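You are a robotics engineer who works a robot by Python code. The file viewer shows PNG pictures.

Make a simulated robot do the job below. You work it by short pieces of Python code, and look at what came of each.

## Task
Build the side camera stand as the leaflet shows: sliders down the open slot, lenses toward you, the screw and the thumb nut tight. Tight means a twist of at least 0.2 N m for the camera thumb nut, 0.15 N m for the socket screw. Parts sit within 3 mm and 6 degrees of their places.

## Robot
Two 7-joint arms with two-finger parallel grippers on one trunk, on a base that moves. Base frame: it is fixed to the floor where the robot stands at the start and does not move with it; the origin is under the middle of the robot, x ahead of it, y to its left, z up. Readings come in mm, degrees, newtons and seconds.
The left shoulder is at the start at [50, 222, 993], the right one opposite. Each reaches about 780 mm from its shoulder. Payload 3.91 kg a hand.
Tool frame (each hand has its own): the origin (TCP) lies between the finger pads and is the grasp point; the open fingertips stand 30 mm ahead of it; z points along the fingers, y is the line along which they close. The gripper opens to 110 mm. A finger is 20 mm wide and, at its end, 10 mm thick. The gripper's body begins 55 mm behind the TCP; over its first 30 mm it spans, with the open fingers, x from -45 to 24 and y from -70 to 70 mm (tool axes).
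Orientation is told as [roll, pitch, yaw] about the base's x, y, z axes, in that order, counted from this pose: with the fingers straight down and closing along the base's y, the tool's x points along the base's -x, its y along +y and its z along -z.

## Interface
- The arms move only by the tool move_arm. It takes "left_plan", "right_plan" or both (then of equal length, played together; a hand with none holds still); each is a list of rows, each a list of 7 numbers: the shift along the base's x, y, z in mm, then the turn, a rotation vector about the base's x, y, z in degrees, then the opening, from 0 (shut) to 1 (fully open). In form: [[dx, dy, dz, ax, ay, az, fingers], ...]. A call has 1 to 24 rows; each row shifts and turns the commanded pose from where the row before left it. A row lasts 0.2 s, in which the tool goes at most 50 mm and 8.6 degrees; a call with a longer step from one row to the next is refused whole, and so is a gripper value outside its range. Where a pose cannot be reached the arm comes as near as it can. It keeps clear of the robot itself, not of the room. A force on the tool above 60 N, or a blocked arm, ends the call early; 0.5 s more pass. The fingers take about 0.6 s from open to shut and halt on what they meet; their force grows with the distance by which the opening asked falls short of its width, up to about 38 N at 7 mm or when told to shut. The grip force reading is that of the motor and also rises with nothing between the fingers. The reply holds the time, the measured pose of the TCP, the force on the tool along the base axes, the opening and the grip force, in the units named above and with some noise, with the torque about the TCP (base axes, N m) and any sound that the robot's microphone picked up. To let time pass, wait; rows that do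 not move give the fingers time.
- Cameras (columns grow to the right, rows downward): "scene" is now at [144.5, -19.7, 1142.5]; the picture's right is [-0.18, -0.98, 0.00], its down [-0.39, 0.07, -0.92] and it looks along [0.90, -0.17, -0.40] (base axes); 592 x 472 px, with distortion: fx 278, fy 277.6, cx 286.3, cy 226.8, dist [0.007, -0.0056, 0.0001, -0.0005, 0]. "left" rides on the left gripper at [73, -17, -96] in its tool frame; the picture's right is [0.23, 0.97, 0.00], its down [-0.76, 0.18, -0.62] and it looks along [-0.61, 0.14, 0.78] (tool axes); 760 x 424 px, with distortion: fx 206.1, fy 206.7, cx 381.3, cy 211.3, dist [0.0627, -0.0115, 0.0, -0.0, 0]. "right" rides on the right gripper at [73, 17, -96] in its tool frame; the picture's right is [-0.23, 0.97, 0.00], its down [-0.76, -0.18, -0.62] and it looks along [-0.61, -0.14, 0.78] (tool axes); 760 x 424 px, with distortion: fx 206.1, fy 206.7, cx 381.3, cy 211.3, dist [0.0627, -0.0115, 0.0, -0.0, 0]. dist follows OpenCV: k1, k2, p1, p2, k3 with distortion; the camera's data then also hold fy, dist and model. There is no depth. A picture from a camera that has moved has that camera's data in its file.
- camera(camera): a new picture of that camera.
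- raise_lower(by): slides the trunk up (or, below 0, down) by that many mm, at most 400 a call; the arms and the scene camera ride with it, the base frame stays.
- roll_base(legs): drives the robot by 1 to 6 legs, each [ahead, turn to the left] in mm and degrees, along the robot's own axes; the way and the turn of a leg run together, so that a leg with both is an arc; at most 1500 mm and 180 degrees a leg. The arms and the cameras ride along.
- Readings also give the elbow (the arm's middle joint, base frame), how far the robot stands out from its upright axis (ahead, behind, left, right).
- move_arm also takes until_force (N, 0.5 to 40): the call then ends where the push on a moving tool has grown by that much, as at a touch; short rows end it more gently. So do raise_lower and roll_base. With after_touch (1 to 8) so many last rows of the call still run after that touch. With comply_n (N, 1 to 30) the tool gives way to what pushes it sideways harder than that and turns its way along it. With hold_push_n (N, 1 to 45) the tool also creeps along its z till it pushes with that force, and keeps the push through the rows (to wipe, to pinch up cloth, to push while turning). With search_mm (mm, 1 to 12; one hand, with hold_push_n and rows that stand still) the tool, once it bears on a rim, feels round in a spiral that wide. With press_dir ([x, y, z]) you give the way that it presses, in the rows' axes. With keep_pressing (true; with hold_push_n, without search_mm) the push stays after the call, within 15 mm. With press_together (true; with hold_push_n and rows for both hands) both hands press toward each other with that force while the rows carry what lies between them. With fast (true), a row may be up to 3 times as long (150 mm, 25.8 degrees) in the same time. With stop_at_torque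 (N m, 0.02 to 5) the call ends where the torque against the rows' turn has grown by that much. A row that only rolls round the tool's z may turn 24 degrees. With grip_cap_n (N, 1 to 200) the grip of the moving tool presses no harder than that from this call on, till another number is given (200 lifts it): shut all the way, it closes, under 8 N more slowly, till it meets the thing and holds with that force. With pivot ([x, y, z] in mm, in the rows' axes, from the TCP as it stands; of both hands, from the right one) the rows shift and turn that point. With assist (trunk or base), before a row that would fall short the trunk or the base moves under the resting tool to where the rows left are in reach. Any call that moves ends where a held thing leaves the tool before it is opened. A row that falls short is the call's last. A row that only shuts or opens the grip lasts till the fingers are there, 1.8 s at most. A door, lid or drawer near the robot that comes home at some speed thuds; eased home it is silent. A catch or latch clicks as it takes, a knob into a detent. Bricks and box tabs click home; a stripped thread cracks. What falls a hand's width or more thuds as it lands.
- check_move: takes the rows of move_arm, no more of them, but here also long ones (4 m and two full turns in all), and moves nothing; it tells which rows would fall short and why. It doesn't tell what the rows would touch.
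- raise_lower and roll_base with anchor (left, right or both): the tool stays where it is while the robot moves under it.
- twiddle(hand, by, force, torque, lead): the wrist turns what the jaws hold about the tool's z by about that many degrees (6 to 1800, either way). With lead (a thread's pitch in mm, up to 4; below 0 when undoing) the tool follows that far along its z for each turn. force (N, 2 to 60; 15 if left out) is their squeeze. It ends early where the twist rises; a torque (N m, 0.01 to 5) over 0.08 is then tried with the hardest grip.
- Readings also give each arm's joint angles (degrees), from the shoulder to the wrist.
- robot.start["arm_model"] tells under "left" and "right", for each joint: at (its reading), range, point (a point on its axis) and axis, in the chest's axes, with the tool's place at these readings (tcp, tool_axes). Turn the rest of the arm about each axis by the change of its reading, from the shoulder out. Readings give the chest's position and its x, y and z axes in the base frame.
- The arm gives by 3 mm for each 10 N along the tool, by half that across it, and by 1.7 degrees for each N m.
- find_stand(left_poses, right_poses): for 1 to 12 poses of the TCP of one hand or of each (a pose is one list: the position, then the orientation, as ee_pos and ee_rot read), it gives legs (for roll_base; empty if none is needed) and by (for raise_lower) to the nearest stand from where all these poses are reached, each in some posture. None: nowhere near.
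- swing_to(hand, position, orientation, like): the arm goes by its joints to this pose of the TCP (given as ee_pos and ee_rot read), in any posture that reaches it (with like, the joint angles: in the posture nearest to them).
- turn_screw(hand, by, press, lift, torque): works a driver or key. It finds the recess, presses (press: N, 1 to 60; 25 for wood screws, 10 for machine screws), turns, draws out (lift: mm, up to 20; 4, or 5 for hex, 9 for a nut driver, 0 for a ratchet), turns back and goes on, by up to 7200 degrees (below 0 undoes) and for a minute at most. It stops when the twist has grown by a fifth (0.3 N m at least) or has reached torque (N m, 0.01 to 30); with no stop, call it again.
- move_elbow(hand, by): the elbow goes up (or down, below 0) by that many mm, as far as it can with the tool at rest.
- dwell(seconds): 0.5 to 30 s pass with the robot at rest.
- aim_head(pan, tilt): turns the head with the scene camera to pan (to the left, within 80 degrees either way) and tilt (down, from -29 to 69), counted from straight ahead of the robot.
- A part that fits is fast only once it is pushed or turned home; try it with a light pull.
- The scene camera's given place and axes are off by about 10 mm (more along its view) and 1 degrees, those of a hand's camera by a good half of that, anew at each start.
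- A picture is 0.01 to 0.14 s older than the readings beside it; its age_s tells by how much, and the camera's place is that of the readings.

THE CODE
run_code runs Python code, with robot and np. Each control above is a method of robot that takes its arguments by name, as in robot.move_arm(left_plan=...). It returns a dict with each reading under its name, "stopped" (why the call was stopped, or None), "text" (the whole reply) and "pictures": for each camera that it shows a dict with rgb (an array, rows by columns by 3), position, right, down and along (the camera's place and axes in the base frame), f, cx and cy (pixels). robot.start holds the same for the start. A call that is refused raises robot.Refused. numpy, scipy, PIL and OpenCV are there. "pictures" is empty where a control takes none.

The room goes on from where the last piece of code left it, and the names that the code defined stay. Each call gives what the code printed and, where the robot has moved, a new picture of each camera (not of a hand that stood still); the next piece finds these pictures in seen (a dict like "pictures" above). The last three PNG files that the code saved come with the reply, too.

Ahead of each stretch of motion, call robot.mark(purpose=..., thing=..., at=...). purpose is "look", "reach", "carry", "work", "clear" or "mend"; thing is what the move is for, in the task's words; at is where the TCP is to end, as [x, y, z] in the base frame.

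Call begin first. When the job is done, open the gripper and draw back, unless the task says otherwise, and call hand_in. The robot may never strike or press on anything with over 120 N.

Request:
begin()

```text
The code runs in /workdir/runs/start0.
time: 0.0
left_ee_pos: [448.2, 128.9, 1149.0]
left_ee_rot: [0.0, 0.0, 0.1]
left_wrist_force: [0.8, 1.0, 0.5]
left_moment: [0.01, 0.0, 0.02]
left_finger_gap: 109.9
left_grasp_force: 0.1
left_joint angles: [137.9, 16.8, -104.6, 56.3, -51.0, 115.2, -137.5]
left_elbow: [249.6, 291.0, 1205.8]
right_ee_pos: [292.0, -177.1, 1156.4]
right_ee_rot: [0.1, -0.1, -0.1]
right_wrist_force: [0.1, 0.5, 0.5]
right_moment: [0.03, 0.01, -0.03]
right_finger_gap: 110.0
right_grasp_force: 0.0
right_joint angles: [-10.8, 146.1, 56.4, 93.3, -28.9, 107.6, -130.6]
right_elbow: [109.0, -374.7, 1243.5]
trunk travel left (down, up): [-235.0, 247.0]
robot x, y, heading: [-0.5, 2.3, 0.2]
stands out: [496.0, 293.0, 360.0, 448.0]
chest position: [0.9, 0.3, 993.6]
chest axes: [[1.0, 0.0, 0.0], [0.0, 1.0, 0.0], [0.0, 0.0, 1.0]]
head pan, tilt: [-10.6, 23.5]
at 0 s; pictures: scene, right, left
```

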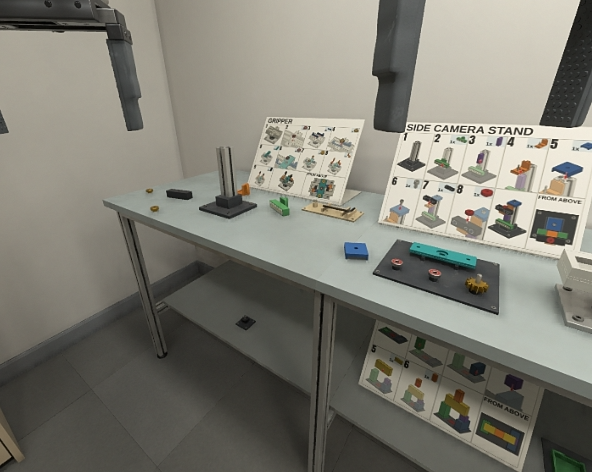

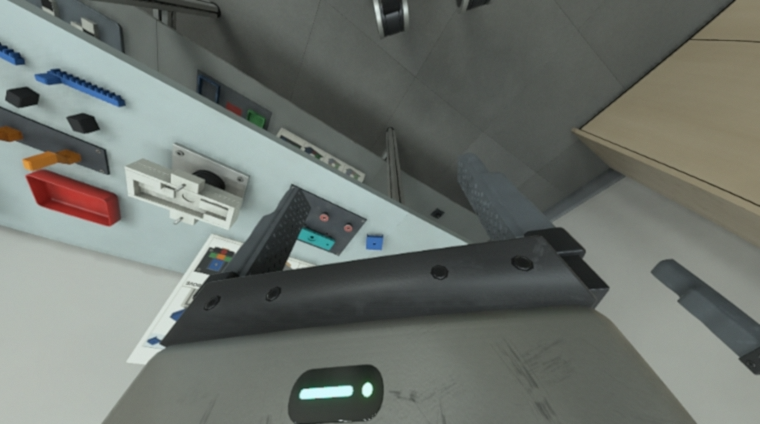

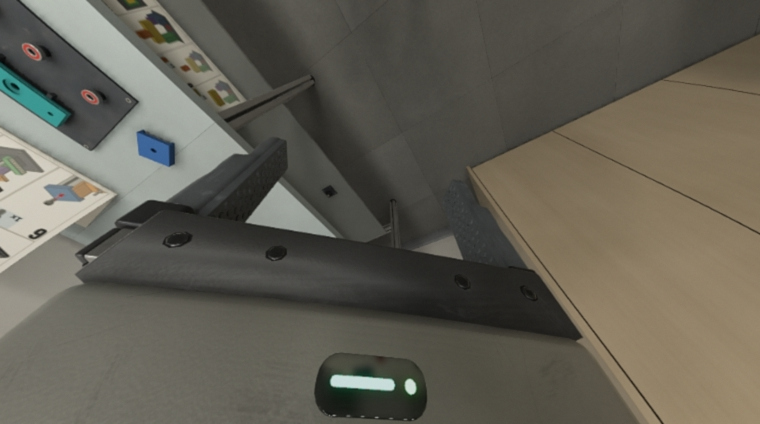

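```python
import cv2, os
from PIL import Image
print(os.getcwd(), os.listdir('.'))
s=robot.start
print(s.keys())
for k,v in s['pictures'].items():
    print(k,{a:(b if a!='rgb' else b.shape) for a,b in v.items()})
print(s['arm_model'])
def crop(p,box,sc,name):
    im=p['rgb'] if isinstance(p,dict) else p
    x0,y0,x1,y1=box
    c=im[y0:y1,x0:x1]
    c=cv2.resize(c,None,fx=sc,fy=sc,interpolation=cv2.INTER_CUBIC)
    Image.fromarray(c).save(name)
sc=s['pictures']['scene']
crop(sc,(370,110,592,270),6,'a.png')
crop(sc,(130,130,380,240),5,'b.png')
crop(sc,(330,220,520,320),6,'c.png')
```

```text
/workdir/runs/start0 ['now.json', '.link', '.new', '.mark', '.shown', 'printed.txt', 'pics']
dict_keys(['stopped', 'text', 'time', 'left_ee_pos', 'left_ee_rot', 'left_wrist_force', 'left_moment', 'left_finger_gap', 'left_grasp_force', 'left_joint angles', 'left_elbow', 'right_ee_pos', 'right_ee_rot', 'right_wrist_force', 'right_moment', 'right_finger_gap', 'right_grasp_force', 'right_joint angles', 'right_elbow', 'trunk travel left (down, up)', 'robot x, y, heading', 'stands out', 'chest position', 'chest axes', 'head pan, tilt', 'pictures', 'arm_model'])
scene {'position': array([ 144.5,  -19.7, 1142.5]), 'right': array([-0.1847, -0.9828,  0.    ]), 'down': array([-0.3927,  0.0738, -0.9167]), 'along': array([ 0.9009, -0.1693, -0.3995]), 'f': 278.0, 'cx': 286.3, 'cy': 226.8, 'fy': 277.6, 'dist': array([ 0.007 , -0.0056,  0.0001, -0.0005,  0.    ]), 'model': 'radial', 'age_s': 0.028, 'rgb': (472, 592, 3)}
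right {'position': array([ 218.8, -159.4, 1252.8]), 'right': array([0.23  , 0.9732, 0.0019]), 'down': array([ 0.7602, -0.1809,  0.6239]), 'along': array([ 0.6076, -0.142 , -0.7815]), 'f': 206.1, 'cx': 381.3, 'cy': 211.3, 'fy': 206.7, 'dist': array([ 0.0627, -0.0115,  0.    , -0.    ,  0.    ]), 'model': 'radial', 'age_s': 0.039, 'rgb': (424, 760, 3)}
left {'position': array([ 374.5,  111.7, 1244.6]), 'right': array([-0.2292,  0.9733, -0.0012]), 'down': array([0.7601, 0.1799, 0.6244]), 'along': array([ 0.608 ,  0.1421, -0.7811]), 'f': 206.1, 'cx': 381.3, 'cy': 211.3, 'fy': 206.7, 'dist': array([ 0.0627, -0.0115,  0.    , -0.    ,  0.    ]), 'model': 'radial', 'age_s': 0.014, 'rgb': (424, 760, 3)}
{'left': {'at': [137.85, 16.81, -104.58, 56.32, -51.01, 115.16, -137.48], 'range': [[-66.0, 170.0], [-23.0, 147.0], [-147.0, 147.0], [2.0, 144.0], [-164.0, 164.0], [-115.0, 115.0], [-172.0, 172.0]], 'point': [[50.0, 157.8, 0.0], [50.0, 222.2, 0.0], [107.4, 248.1, 63.4], [248.7, 289.8, 212.0], [316.7, 248.6, 262.6], [447.5, 129.1, 346.0], [447.6, 129.0, 291.0]], 'axis': [[0.0, -1.0, 0.0], [-0.7414, 0.0, 0.6711], [-0.6424, -0.2893, -0.7097], [0.6687, 0.2409, -0.7034], [-0.6679, 0.6105, -0.4258], [0.6747, 0.7381, -0.0002], [-0.0003, 0.0006, 1.0]], 'slides': [False, False, False, False, False, False, False], 'tcp': [447.6, 129.0, 156.0], 'tool_axes': [[-1.0, -0.0015, -0.0003], [-0.0015, 1.0, -0.0006], [0.0003, -0.0006, -1.0]]}, 'right': {'at': [-10.85, 146.1, 56.36, 93.29, -28.91, 107.58, -130.62], 'range': [[-66.0, 170.0], [-23.0, 147.0], [-147.0, 147.0], [2.0, 144.0], [-164.0, 164.0], [-115.0, 115.0], [-172.0, 172.0]], 'point': [[50.0, -157.8, 0.0], [50.0, -222.2, 0.0], [63.9, -272.0, 72.8], [109.1, -374.4, 249.6], [170.2, -318.2, 294.4], [291.9, -176.9, 354.0], [292.1, -176.8, 299.0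]], 'axis': [[0.0, -1.0, 0.0], [-0.9821, 0.0, 0.1882], [0.1562, -0.5578, 0.8151], [-0.7595, 0.4598, 0.4602], [0.6215, 0.7219, 0.3044], [-0.7578, 0.6525, -0.0004], [0.002, 0.0017, -1.0]], 'slides': [False, False, False, False, False, False, False], 'tcp': [292.3, -176.5, 164.0], 'tool_axes': [[-1.0, 0.0019, -0.002], [0.0019, 1.0, 0.0017], [0.002, 0.0017, -1.0]]}}
at 0 s; pictures: a.png, b.png, c.png
```

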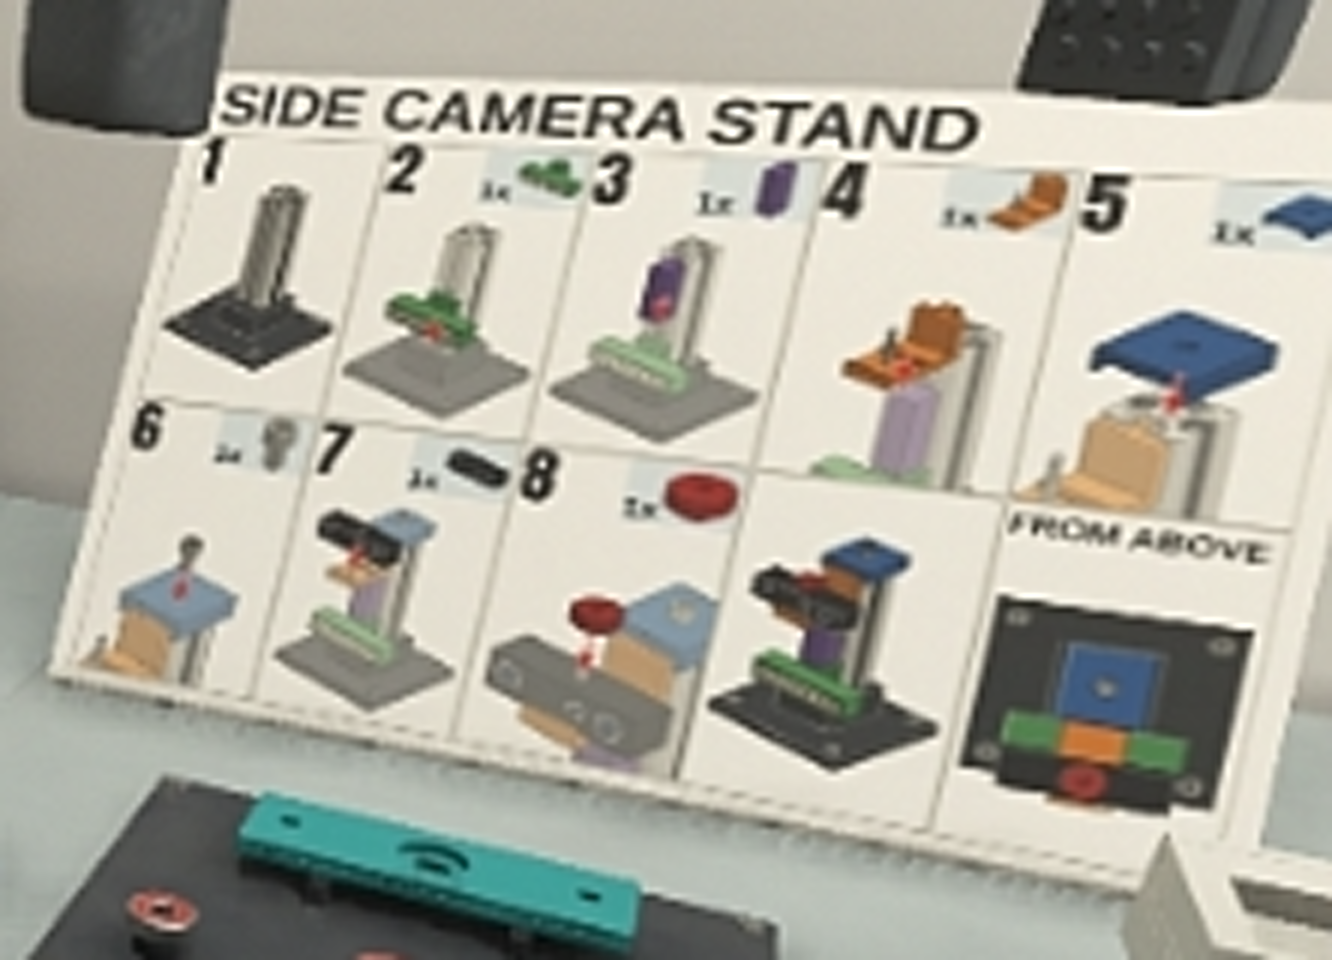

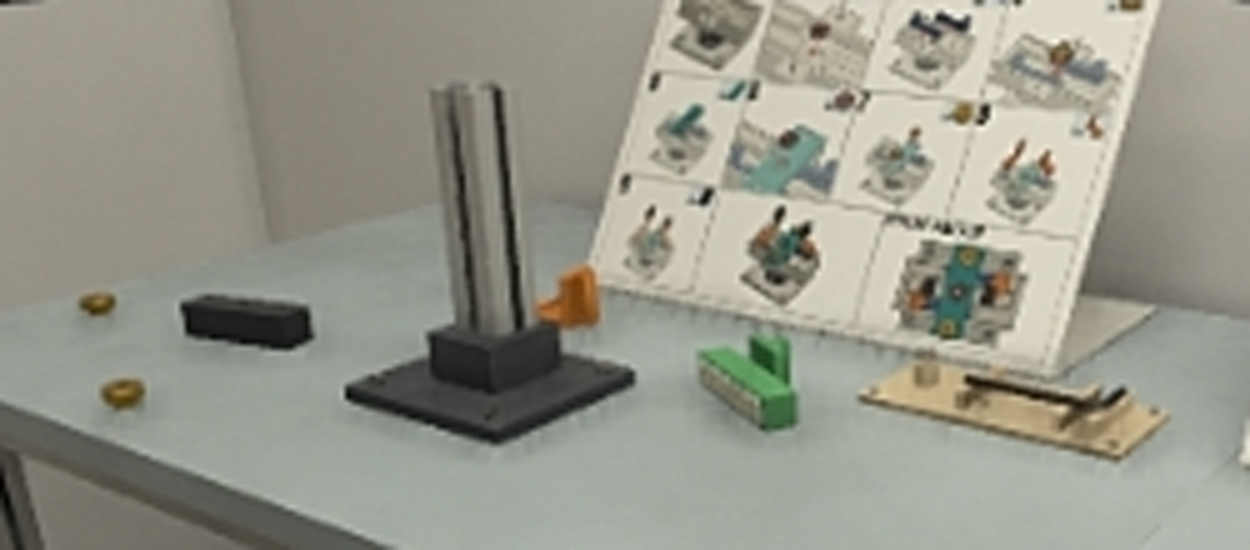

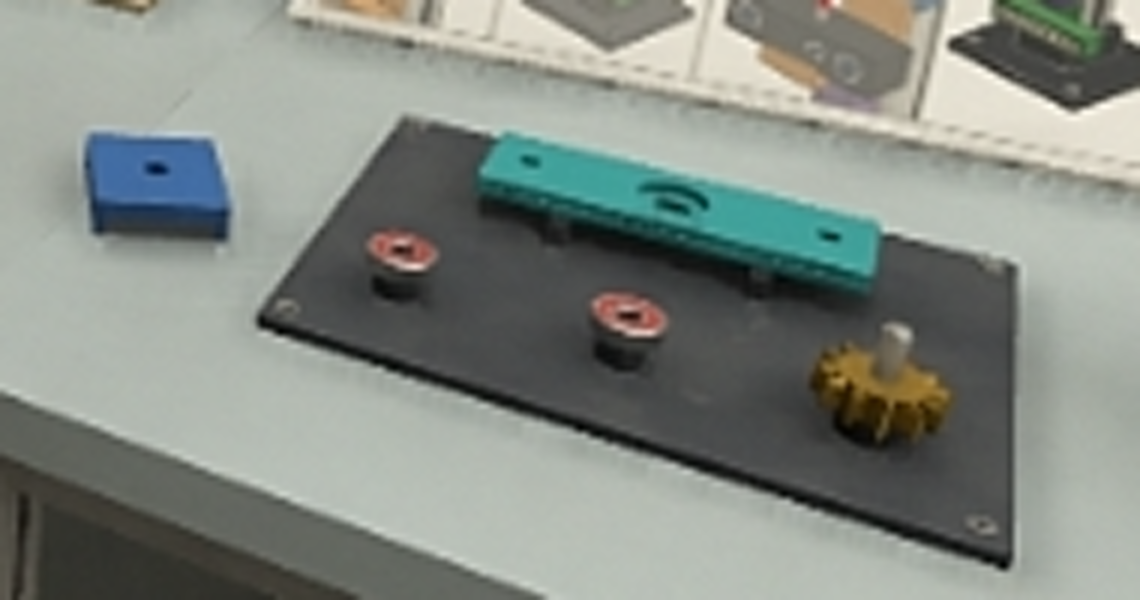

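```python
from scipy.spatial.transform import Rotation as Rot
from scipy.optimize import least_squares
np.set_printoptions(precision=2,suppress=True,linewidth=160)
def Kof(p): return np.array([[p['f'],0,p['cx']],[0,p.get('fy',p['f']),p['cy']],[0,0,1.]])
def Rof(p): return np.array([p['right'],p['down'],p['along']],float)
def ray(p,u,v):
    n=cv2.undistortPointsIter(np.array([[[u,v]]],float),Kof(p),np.array(p['dist'],float),None,None,(3,100,1e-9))[0,0]
    d=Rof(p).T@np.array([n[0],n[1],1.]); return np.array(p['position'],float),d/np.linalg.norm(d)
def onz(p,u,v,z):
    o,d=ray(p,u,v); return o+d*(z-o[2])/d[2]
def proj(p,X):
    X=np.atleast_2d(np.array(X,float)); c=(X-p['position'])@Rof(p).T
    return cv2.projectPoints(c.reshape(-1,1,3),np.zeros(3),np.zeros(3),Kof(p),np.array(p['dist'],float))[0].reshape(-1,2)
def tri(obs):
    A=np.zeros((3,3));b=np.zeros(3);rs=[]
    for p,u,v in obs:
        o,d=ray(p,u,v);M=np.eye(3)-np.outer(d,d);A+=M;b+=M@o;rs.append((o,M))
    X=np.linalg.solve(A,b); return X,np.array([np.linalg.norm(M@(X-o)) for o,M in rs])
P0=s['pictures']
print(tri([(P0['scene'],356,248),(P0['left'],154,150),(P0['right'],374.5,242.5)]))
print(tri([(P0['scene'],397,261.5),(P0['left'],91,97),(P0['right'],348.5,228)]))
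print(tri([(P0['scene'],434.5,272.5),(P0['left'],31,51),(P0['right'],324,217.5)]))
print(tri([(P0['scene'],373,273.5),(P0['left'],139,101),(P0['right'],367,220)]))
```

```text
(array([ 636.44, -270.2 ,  855.29]), array([7.37, 4.21, 6.88]))
(array([ 558.37, -319.4 ,  862.55]), array([6.72, 5.16, 6.38]))
(array([ 509.96, -365.34,  863.41]), array([6.97, 5.01, 6.77]))
(array([ 556.59, -270.7 ,  843.01]), array([5.9 , 6.43, 6.26]))
at 0 s; pictures: none, as the robot has not moved
```

```python
sc=P0['scene']
for n,(u,v) in dict(tabFL=(103,199),edge1=(320,280),edge2=(591,378),tabBL=(225,171),colbase=(228,207),b1=(199.5,208),b2=(230,217),b3=(257,205),green=(279,210),orange=(243,194),cam=(179,196),nut1=(149,191),nut2=(154,209),board=(333,211),blue=(356,254),leafL=(379,223),leafR=(570,259),leaf2L=(248,187),leaf2R=(341,205)).items():
    print(n,onz(sc,u,v,838))
l=P0['left'];r=P0['right']
print('cab',onz(l,468,168,0),onz(r,573,130,0),tri([(l,468,168),(r,573,130)]),onz(l,759,36,0),onz(r,725,2,0),onz(sc,22,458,0))
print('legs',onz(sc,162,356,0),onz(l,313,78,0),onz(r,390,129,0),onz(r,220,12,0))
print('wall',onz(sc,0,397,0),onz(sc,198,272,0))
```

```text
tabFL [1194.34  444.53  838.  ]
edge1 [ 569.79 -164.92  838.  ]
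edge2 [ 307.92 -429.09  838.  ]
tabBL [1587.31   26.08  838.  ]
colbase [1026.26    8.92  838.  ]
b1 [1033.34   99.61  838.  ]
b2 [934.17   2.7  838.  ]
b3 [1028.83  -86.21  838.  ]
green [ 967.22 -150.66  838.  ]
orange [1165.03  -45.86  838.  ]
cam [1182.55  186.02  838.  ]
nut1 [1272.23  310.82  838.  ]
nut2 [1050.28  241.86  838.  ]
board [ 926.72 -316.56  838.  ]
blue [ 652.4  -273.89  838.  ]
leafL [ 809.22 -411.56  838.  ]
leafR [ 546.01 -720.6   838.  ]
leaf2L [1260.45  -70.29  838.  ]
leaf2R [ 976.98 -362.29  838.  ]
cab [860.5  807.43   0.  ] [869.28 815.98   0.  ] (array([844.02, 781.02,  45.87]), array([1.62, 1.62])) [   4.1  1727.85    0.  ] [ 449.41 1244.67    0.  ] [879.46 792.51   0.  ]
legs [1253.6   400.02    0.  ] [ 592.34 -190.22    0.  ] [ 605.81 -195.94    0.  ] [ -13.89 -804.16    0.  ]
wall [1154.7  1035.04    0.  ] [2009.78  301.95    0.  ]
at 0 s; pictures: none, as the robot has not moved
```

```python
def avg(cam,n=8):
    ps=[robot.camera(camera=cam)['pictures'][cam] for i in range(n)]
    p=dict(ps[-1]); p['rgb']=np.mean([q['rgb'].astype(float) for q in ps],0).round().astype(np.uint8)
    for k in ('position','right','down','along'): p[k]=np.mean([q[k] for q in ps],0)
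    return p
A0={c:avg(c) for c in ('scene','left','right')}
crop(A0['right'],(0,0,380,260),4,'a.png')
crop(A0['scene'],(370,120,592,260),7,'b.png')
crop(A0['scene'],(135,135,305,230),9,'c.png')
print(robot.camera(camera='scene')['text'])
```

```text
taken
at 0 s; pictures: a.png, b.png, c.png
```

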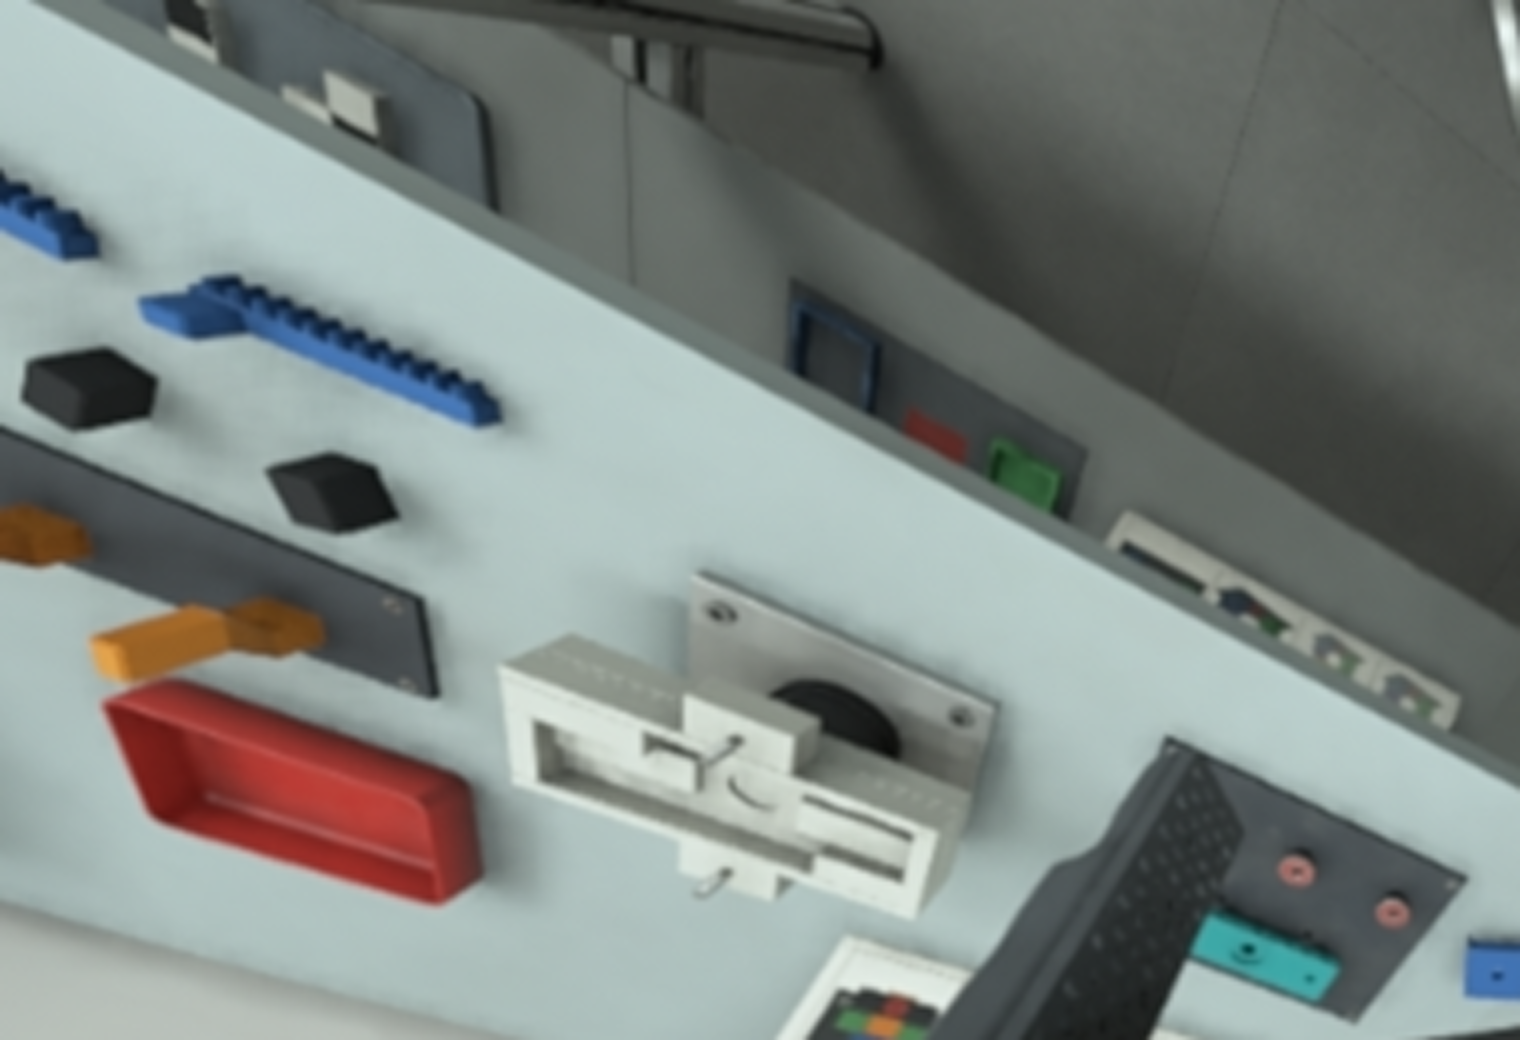

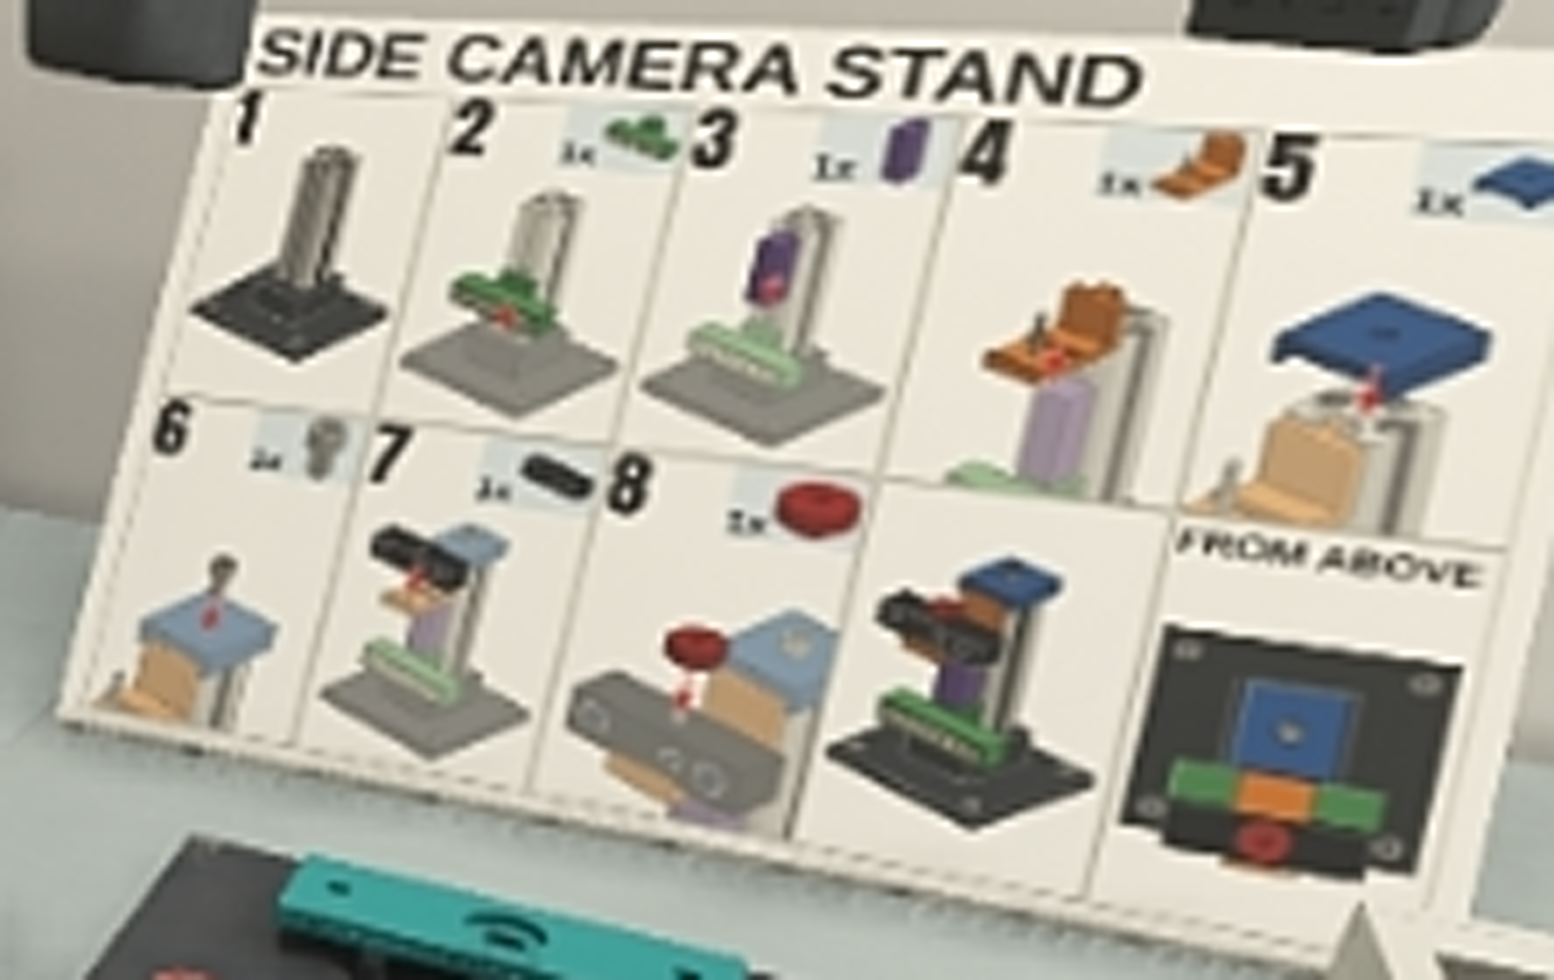

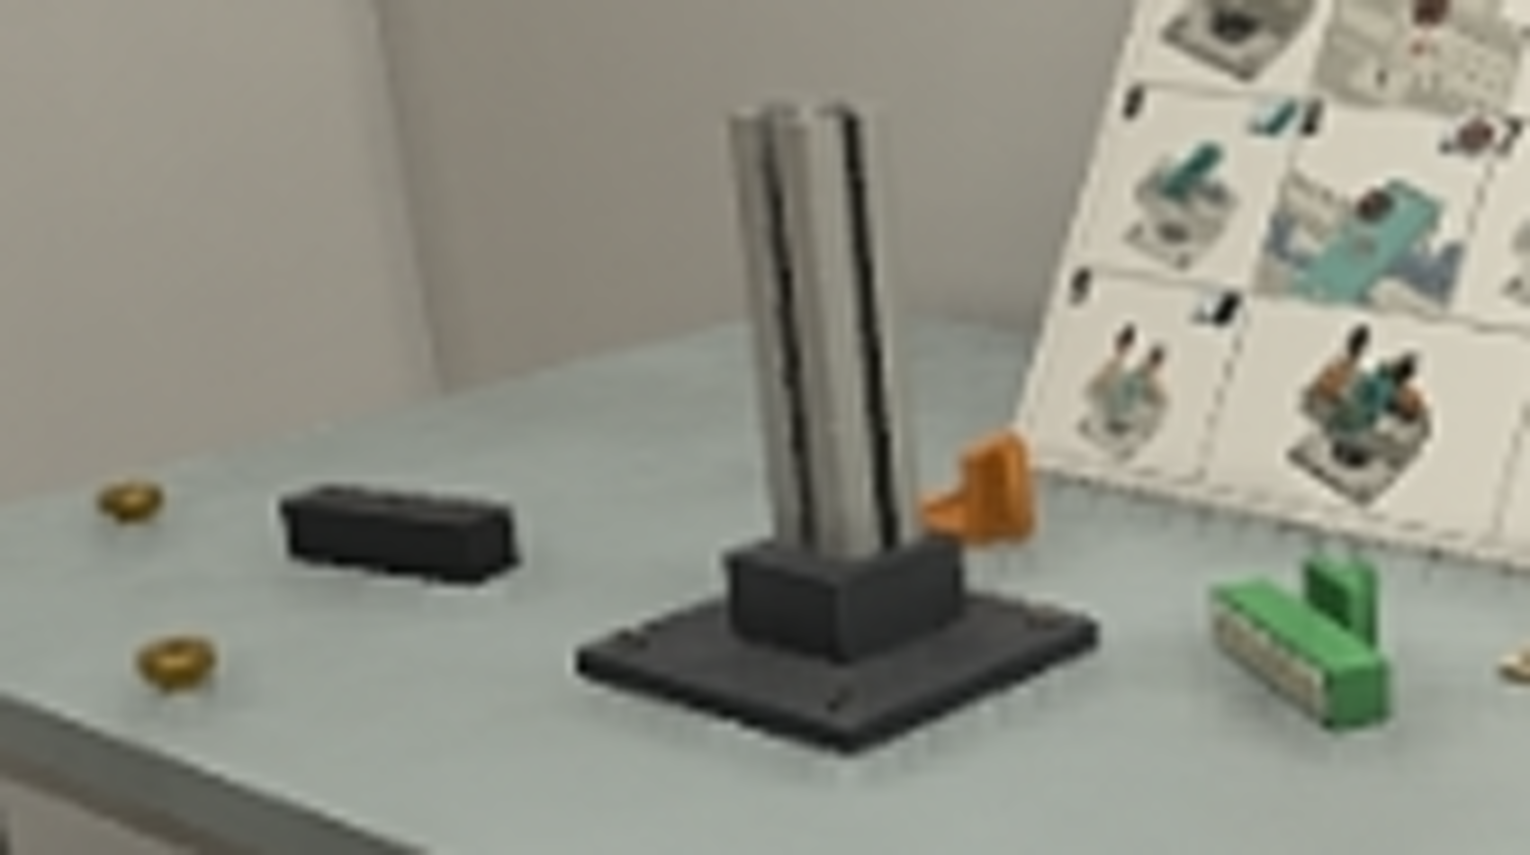

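```python
robot.mark(purpose="look",thing="spacer and thumb nut on the bench",at=[292,-177,1156])
r=robot.aim_head(pan=-72,tilt=25)
print(r['text'])
A1=avg('scene')
crop(A1,(0,100,592,400),2.6,'a.png')
```

```text
time: 1.7
left_ee_pos: [448.2, 128.9, 1149.0]
left_ee_rot: [0.0, 0.0, 0.1]
left_wrist_force: [-0.3, -0.5, -0.5]
left_moment: [0.0, 0.02, -0.02]
left_finger_gap: 109.9
left_grasp_force: 0.1
left_joint angles: [137.8, 16.8, -104.6, 56.3, -51.0, 115.2, -137.5]
left_elbow: [249.6, 291.0, 1205.8]
right_ee_pos: [292.0, -177.1, 1156.4]
right_ee_rot: [0.1, -0.1, -0.1]
right_wrist_force: [-0.6, 0.0, -0.3]
right_moment: [0.01, -0.02, 0.0]
right_finger_gap: 110.0
right_grasp_force: 0.0
right_joint angles: [-10.8, 146.1, 56.4, 93.3, -28.9, 107.6, -130.6]
right_elbow: [109.0, -374.7, 1243.5]
trunk travel left (down, up): [-235.0, 247.0]
robot x, y, heading: [-0.5, 2.3, 0.2]
stands out: [496.0, 293.0, 360.0, 448.0]
chest position: [0.9, 0.3, 993.6]
chest axes: [[1.0, 0.0, 0.0], [0.0, 1.0, 0.0], [0.0, 0.0, 1.0]]
head pan, tilt: [-72.0, 25.0]
at 2 s; pictures: scene, a.png
```

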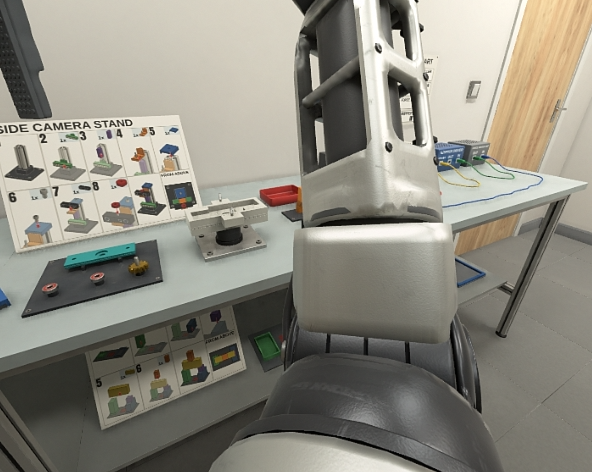

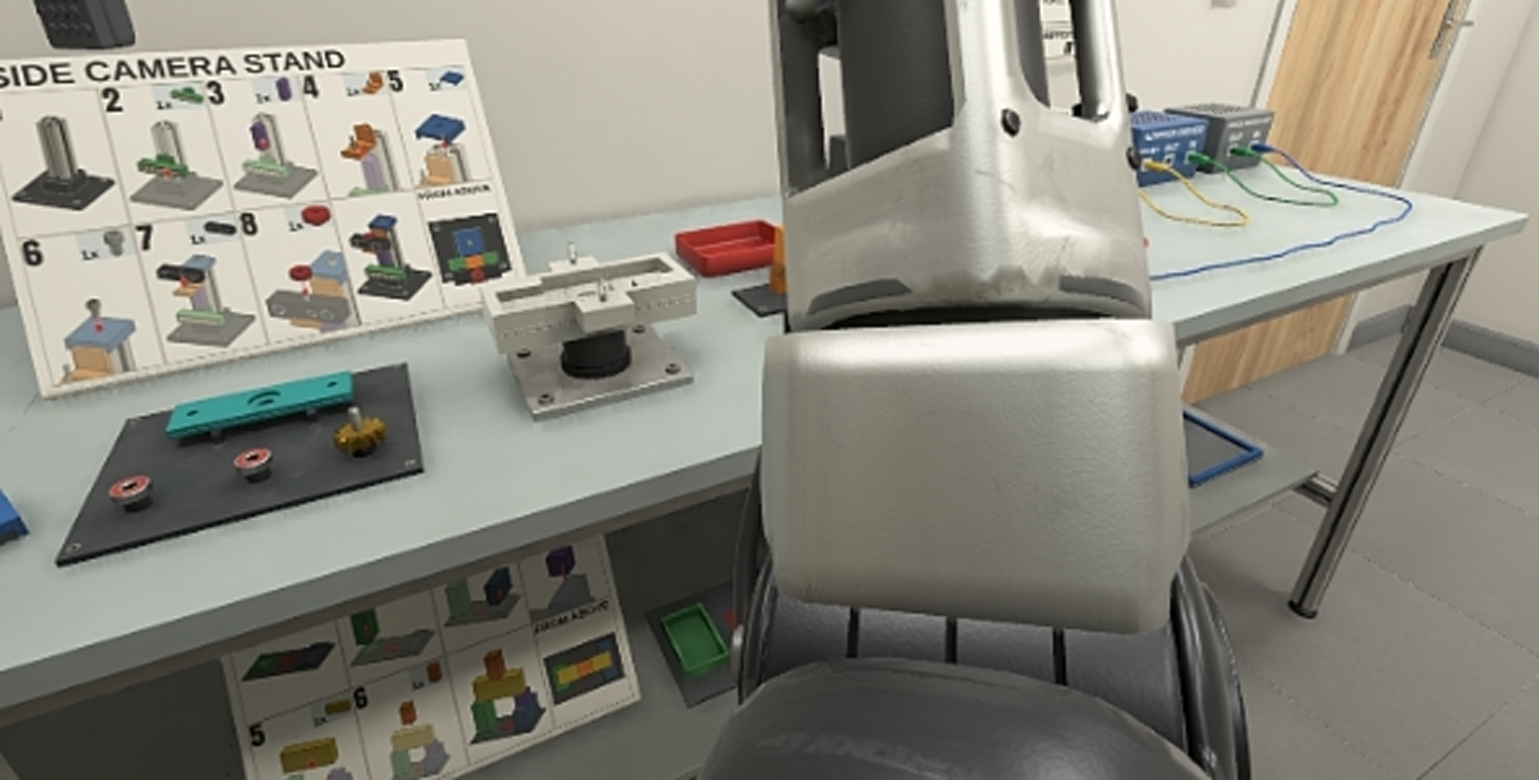

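```python
print(onz(P0['right'],392,33,0),onz(P0['right'],470,8,0))
for kw in [dict(right_poses=[[926,-316,880,0,0,-45],[967,-150,870,0,0,-45],[1026,9,1060,0,0,-45],[650,-274,870,0,0,-45]],left_poses=[[1165,-46,870,0,0,-45],[1182,186,870,0,0,-45],[1026,9,1060,0,0,-45]]),
           dict(right_poses=[[926,-316,880,0,0,-45],[967,-150,870,0,0,-45],[1026,9,1060,0,0,-45],[650,-274,870,0,0,-45]]),
           dict(left_poses=[[1165,-46,870,0,0,-45],[1182,186,870,0,0,-45],[1026,9,1060,0,0,-45]])]:
    try:
        r=robot.find_stand(**kw); print(r)
    except Exception as e: print(e)
```

```text
[ 206.58 -104.45    0.  ] [210.9  230.93   0.  ]
{'stopped': None, 'text': 'legs: [[0.0, 18.4], [711.5, 0.0], [0.0, -48.4]]\nby: 100.0', 'legs': [[0.0, 18.4], [711.5, 0.0], [0.0, -48.4]], 'by': 100.0, 'pictures': {}}
{'stopped': None, 'text': 'legs: [[0.0, 20.6], [640.8, 0.0], [0.0, -20.6]]\nby: 0.0', 'legs': [[0.0, 20.6], [640.8, 0.0], [0.0, -20.6]], 'by': 0.0, 'pictures': {}}
{'stopped': None, 'text': 'legs: [[0.0, 14.0], [618.5, 0.0], [0.0, -74.0]]\nby: 0.0', 'legs': [[0.0, 14.0], [618.5, 0.0], [0.0, -74.0]], 'by': 0.0, 'pictures': {}}
at 2 s; pictures: scene
```

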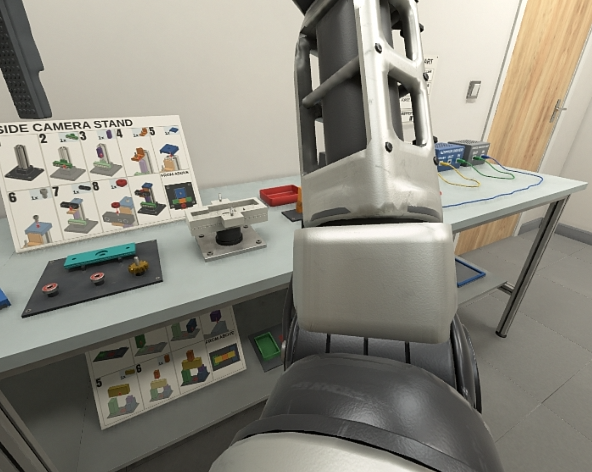

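```python
robot.mark(purpose="reach",thing="place at the bench in front of the column",at=[680,-10,1156])
r=robot.aim_head(pan=0,tilt=36)
r=robot.roll_base(legs=[[0,36]])
print(r['text'])
```

```text
time: 5.8
left_ee_pos: [289.6, 364.5, 1149.4]
left_ee_rot: [0.0, 0.1, 35.6]
left_wrist_force: [0.1, 0.6, -0.3]
left_moment: [0.01, -0.01, -0.02]
left_finger_gap: 109.9
left_grasp_force: 0.0
left_joint angles: [137.8, 16.8, -104.5, 56.2, -51.1, 115.2, -137.5]
left_elbow: [35.8, 378.4, 1202.0]
right_ee_pos: [339.6, 26.9, 1157.6]
right_ee_rot: [0.0, -0.1, 35.5]
right_wrist_force: [-0.1, 0.9, -0.3]
right_moment: [0.03, -0.04, 0.01]
right_finger_gap: 110.0
right_grasp_force: 0.0
right_joint angles: [-10.9, 146.1, 56.3, 93.3, -28.9, 107.6, -130.6]
right_elbow: [307.8, -240.6, 1241.9]
trunk travel left (down, up): [-235.0, 247.0]
robot x, y, heading: [-0.2, -3.0, 35.6]
stands out: [496.0, 293.0, 360.0, 448.0]
chest position: [0.9, 0.3, 993.6]
chest axes: [[0.8141, 0.5807, 0.0], [-0.5807, 0.8141, -0.0001], [0.0, 0.0001, 1.0]]
head pan, tilt: [-0.1, 36.1]
at 6 s; pictures: scene, right, left
```

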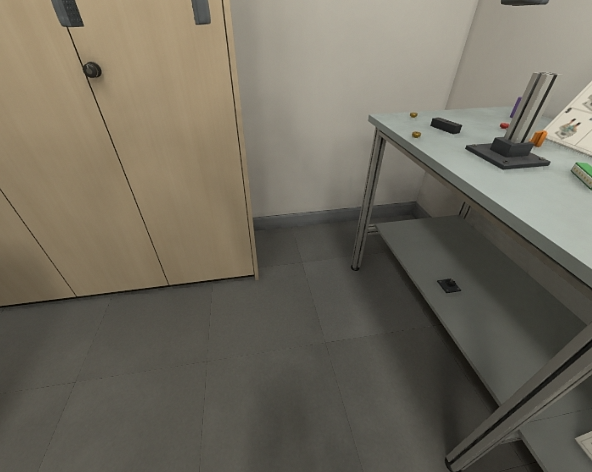

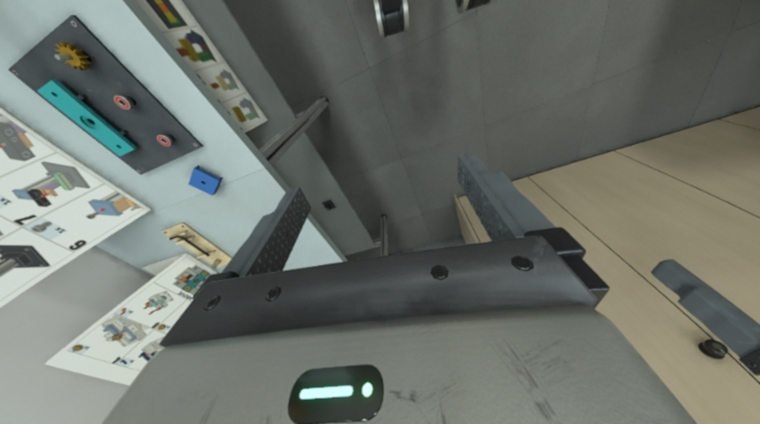

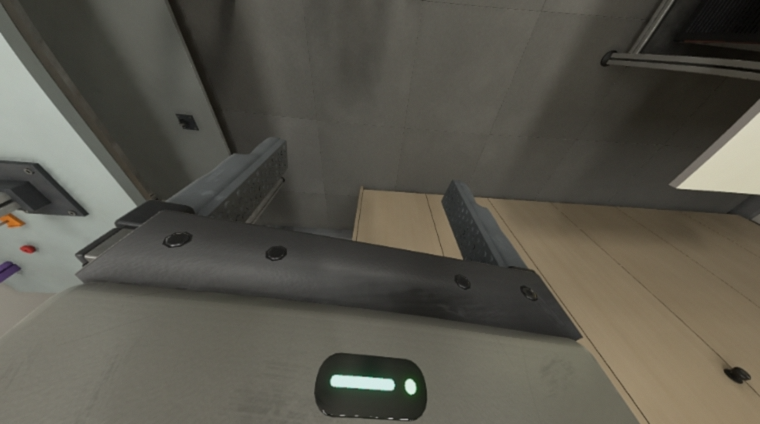

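```python
A2={c:avg(c) for c in ('scene','left','right')}
U=np.array([.712,.702,0]);N=np.array([.702,-.712,0])
def un(X): return np.array([X@U,X@N,X[2]])
l=A2['left'];sc=A2['scene']
print('table2 leg',un(onz(l,606,59,0)),'corner',un(onz(l,671,184,750)),un(onz(l,671,184,850)))
print('cab',un(onz(sc,258,279,0)),un(onz(l,361,187,0)))
print('legs',un(onz(sc,356,269,0)),un(onz(sc,453,470,0)))
for n,o in dict(red=[(sc,504,126),(l,27,249)],purple=[(sc,514,116),(l,17,268)],corner=[(sc,465.5,146.5),(l,88,213),(P0['scene'],199.5,208)],orange=[(sc,539,139),(l,10,221),(P0['scene'],246,190)],sh=[(sc,449,284),(l,187,122),(P0['scene'],245,322)]).items():
    X,e=tri(o);print(n,X,un(X),e)
crop(sc,(400,60,592,200),7,'a.png')
crop(l,(0,140,130,300),7,'b.png')
crop(A2['right'],(0,110,260,320),5,'c.png')
```

```text
table2 leg [  401.49 -1100.66     0.  ] corner [ 638.16 -824.63  750.  ] [ 587.7  -668.62  850.  ]
cab [1203.02   38.51    0.  ] [1172.76   38.06    0.  ]
legs [1191.2   591.83    0.  ] [304.65 574.09   0.  ]
red [1170.45   44.49  875.7 ] [864.6  789.98 875.7 ] [1.45 1.45]
purple [1311.19   27.8   873.95] [953.08 900.66 873.95] [5.89 5.89]
corner [964.86 102.14 857.2 ] [758.68 604.61 857.2 ] [10.47  8.35 12.15]
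orange [1215.19  -51.01  831.48] [829.4  889.38 831.48] [13.89 23.84 11.22]
sh [987.75  -4.57 377.56] [700.07 696.65 377.56] [10.95 12.07 14.23]
at 6 s; pictures: a.png, b.png, c.png
```

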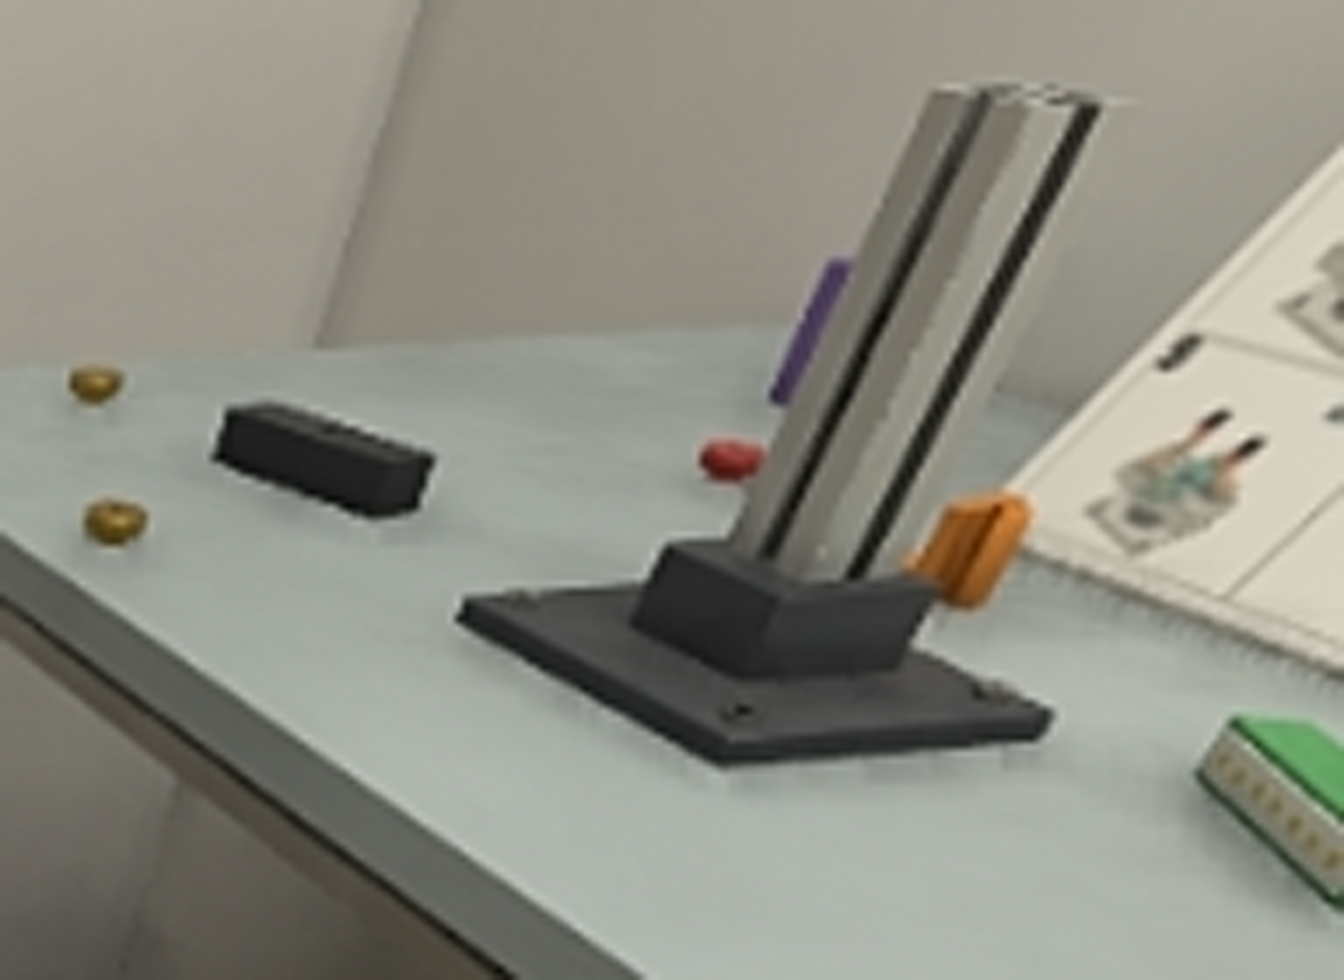

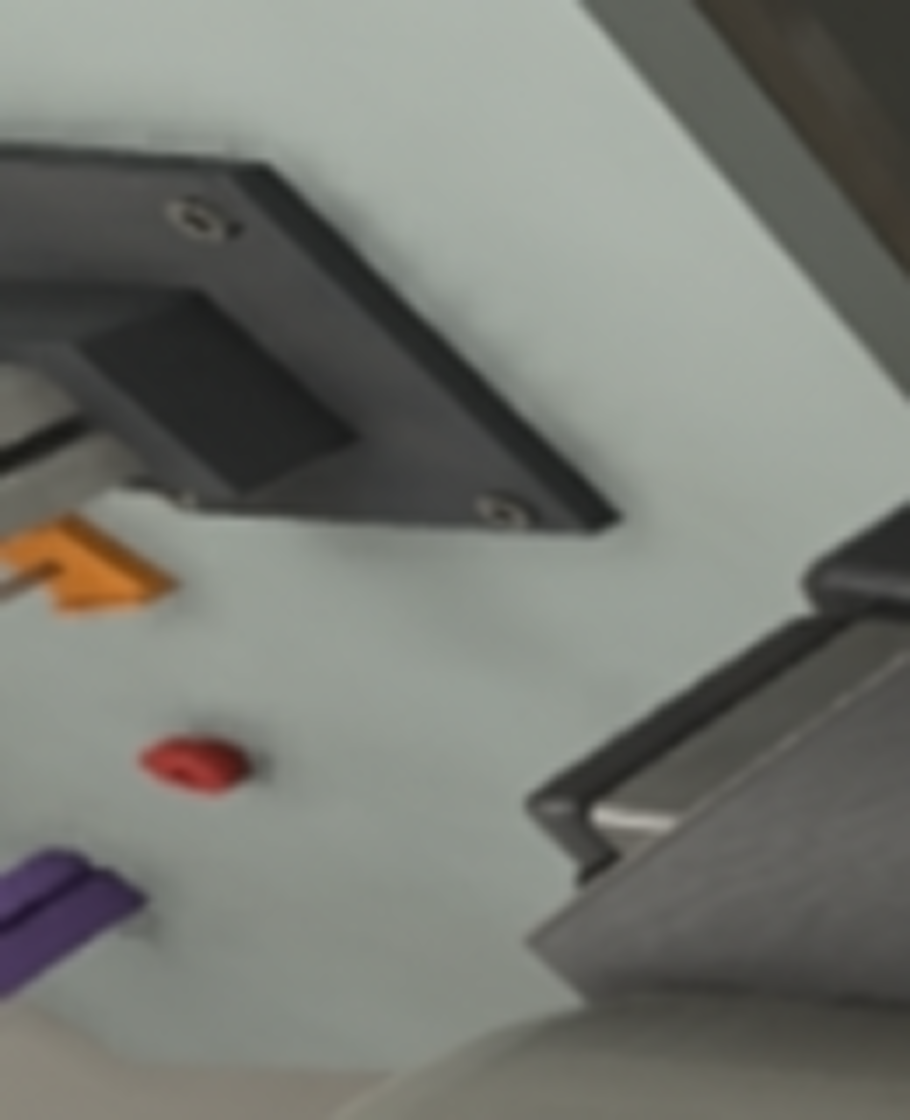

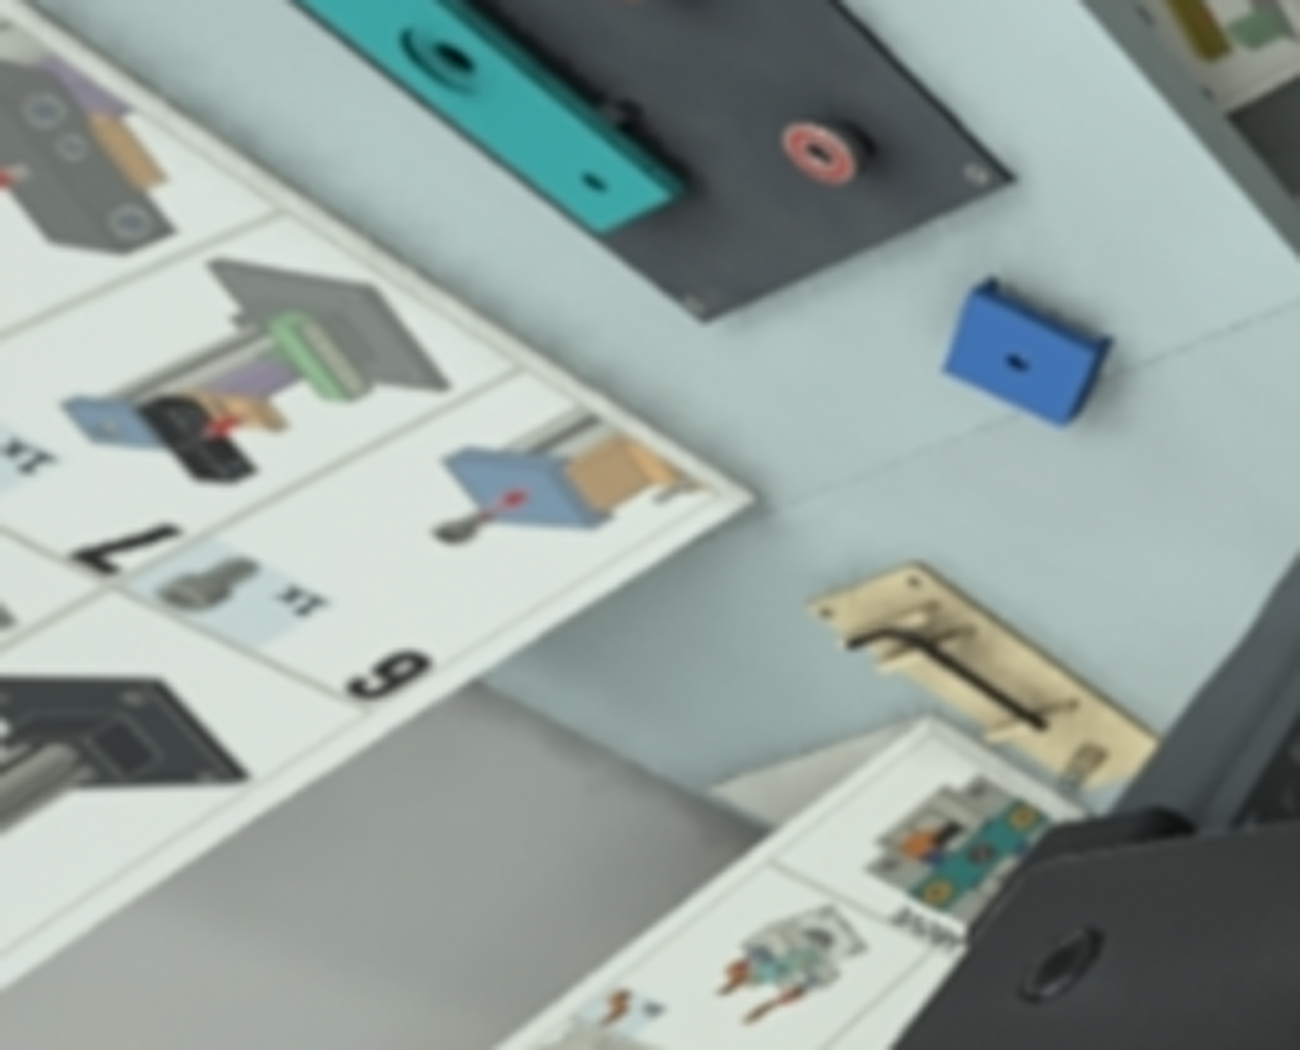

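```python
robot.mark(purpose="reach",thing="place at the bench in front of the column",at=[690,0,1156])
r=robot.roll_base(legs=[[585,0],[150,-81]])
print(r['text'])
A3={c:avg(c) for c in ('scene','left','right')}
crop(A3['scene'],(60,90,330,290),5.5,'a.png')
crop(A3['scene'],(280,90,550,290),5.5,'b.png')
```

```text
time: 12.8
left_ee_pos: [1019.1, 100.9, 1149.6]
left_ee_rot: [0.0, -0.1, -45.4]
left_wrist_force: [0.5, 0.2, -0.2]
left_moment: [0.01, -0.05, -0.01]
left_finger_gap: 109.9
left_grasp_force: 0.1
left_joint angles: [137.8, 16.8, -104.4, 56.2, -51.2, 115.2, -137.5]
left_elbow: [991.5, 357.1, 1206.2]
right_ee_pos: [692.8, -4.4, 1156.7]
right_ee_rot: [0.1, -0.1, -45.4]
right_wrist_force: [-0.1, 0.9, 0.3]
right_moment: [0.03, 0.03, -0.01]
right_finger_gap: 110.0
right_grasp_force: 0.1
right_joint angles: [-10.8, 146.1, 56.4, 93.3, -28.9, 107.6, -130.6]
right_elbow: [422.5, -12.3, 1245.6]
trunk travel left (down, up): [-235.0, 247.0]
robot x, y, heading: [608.7, 326.1, -45.3]
stands out: [496.0, 293.0, 360.0, 448.0]
chest position: [612.3, 327.7, 993.1]
chest axes: [[0.7029, -0.7113, 0.0], [0.7113, 0.7029, 0.0001], [-0.0001, -0.0001, 1.0]]
head pan, tilt: [-0.1, 36.1]
at 13 s; pictures: scene, right, left, a.png, b.png
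```

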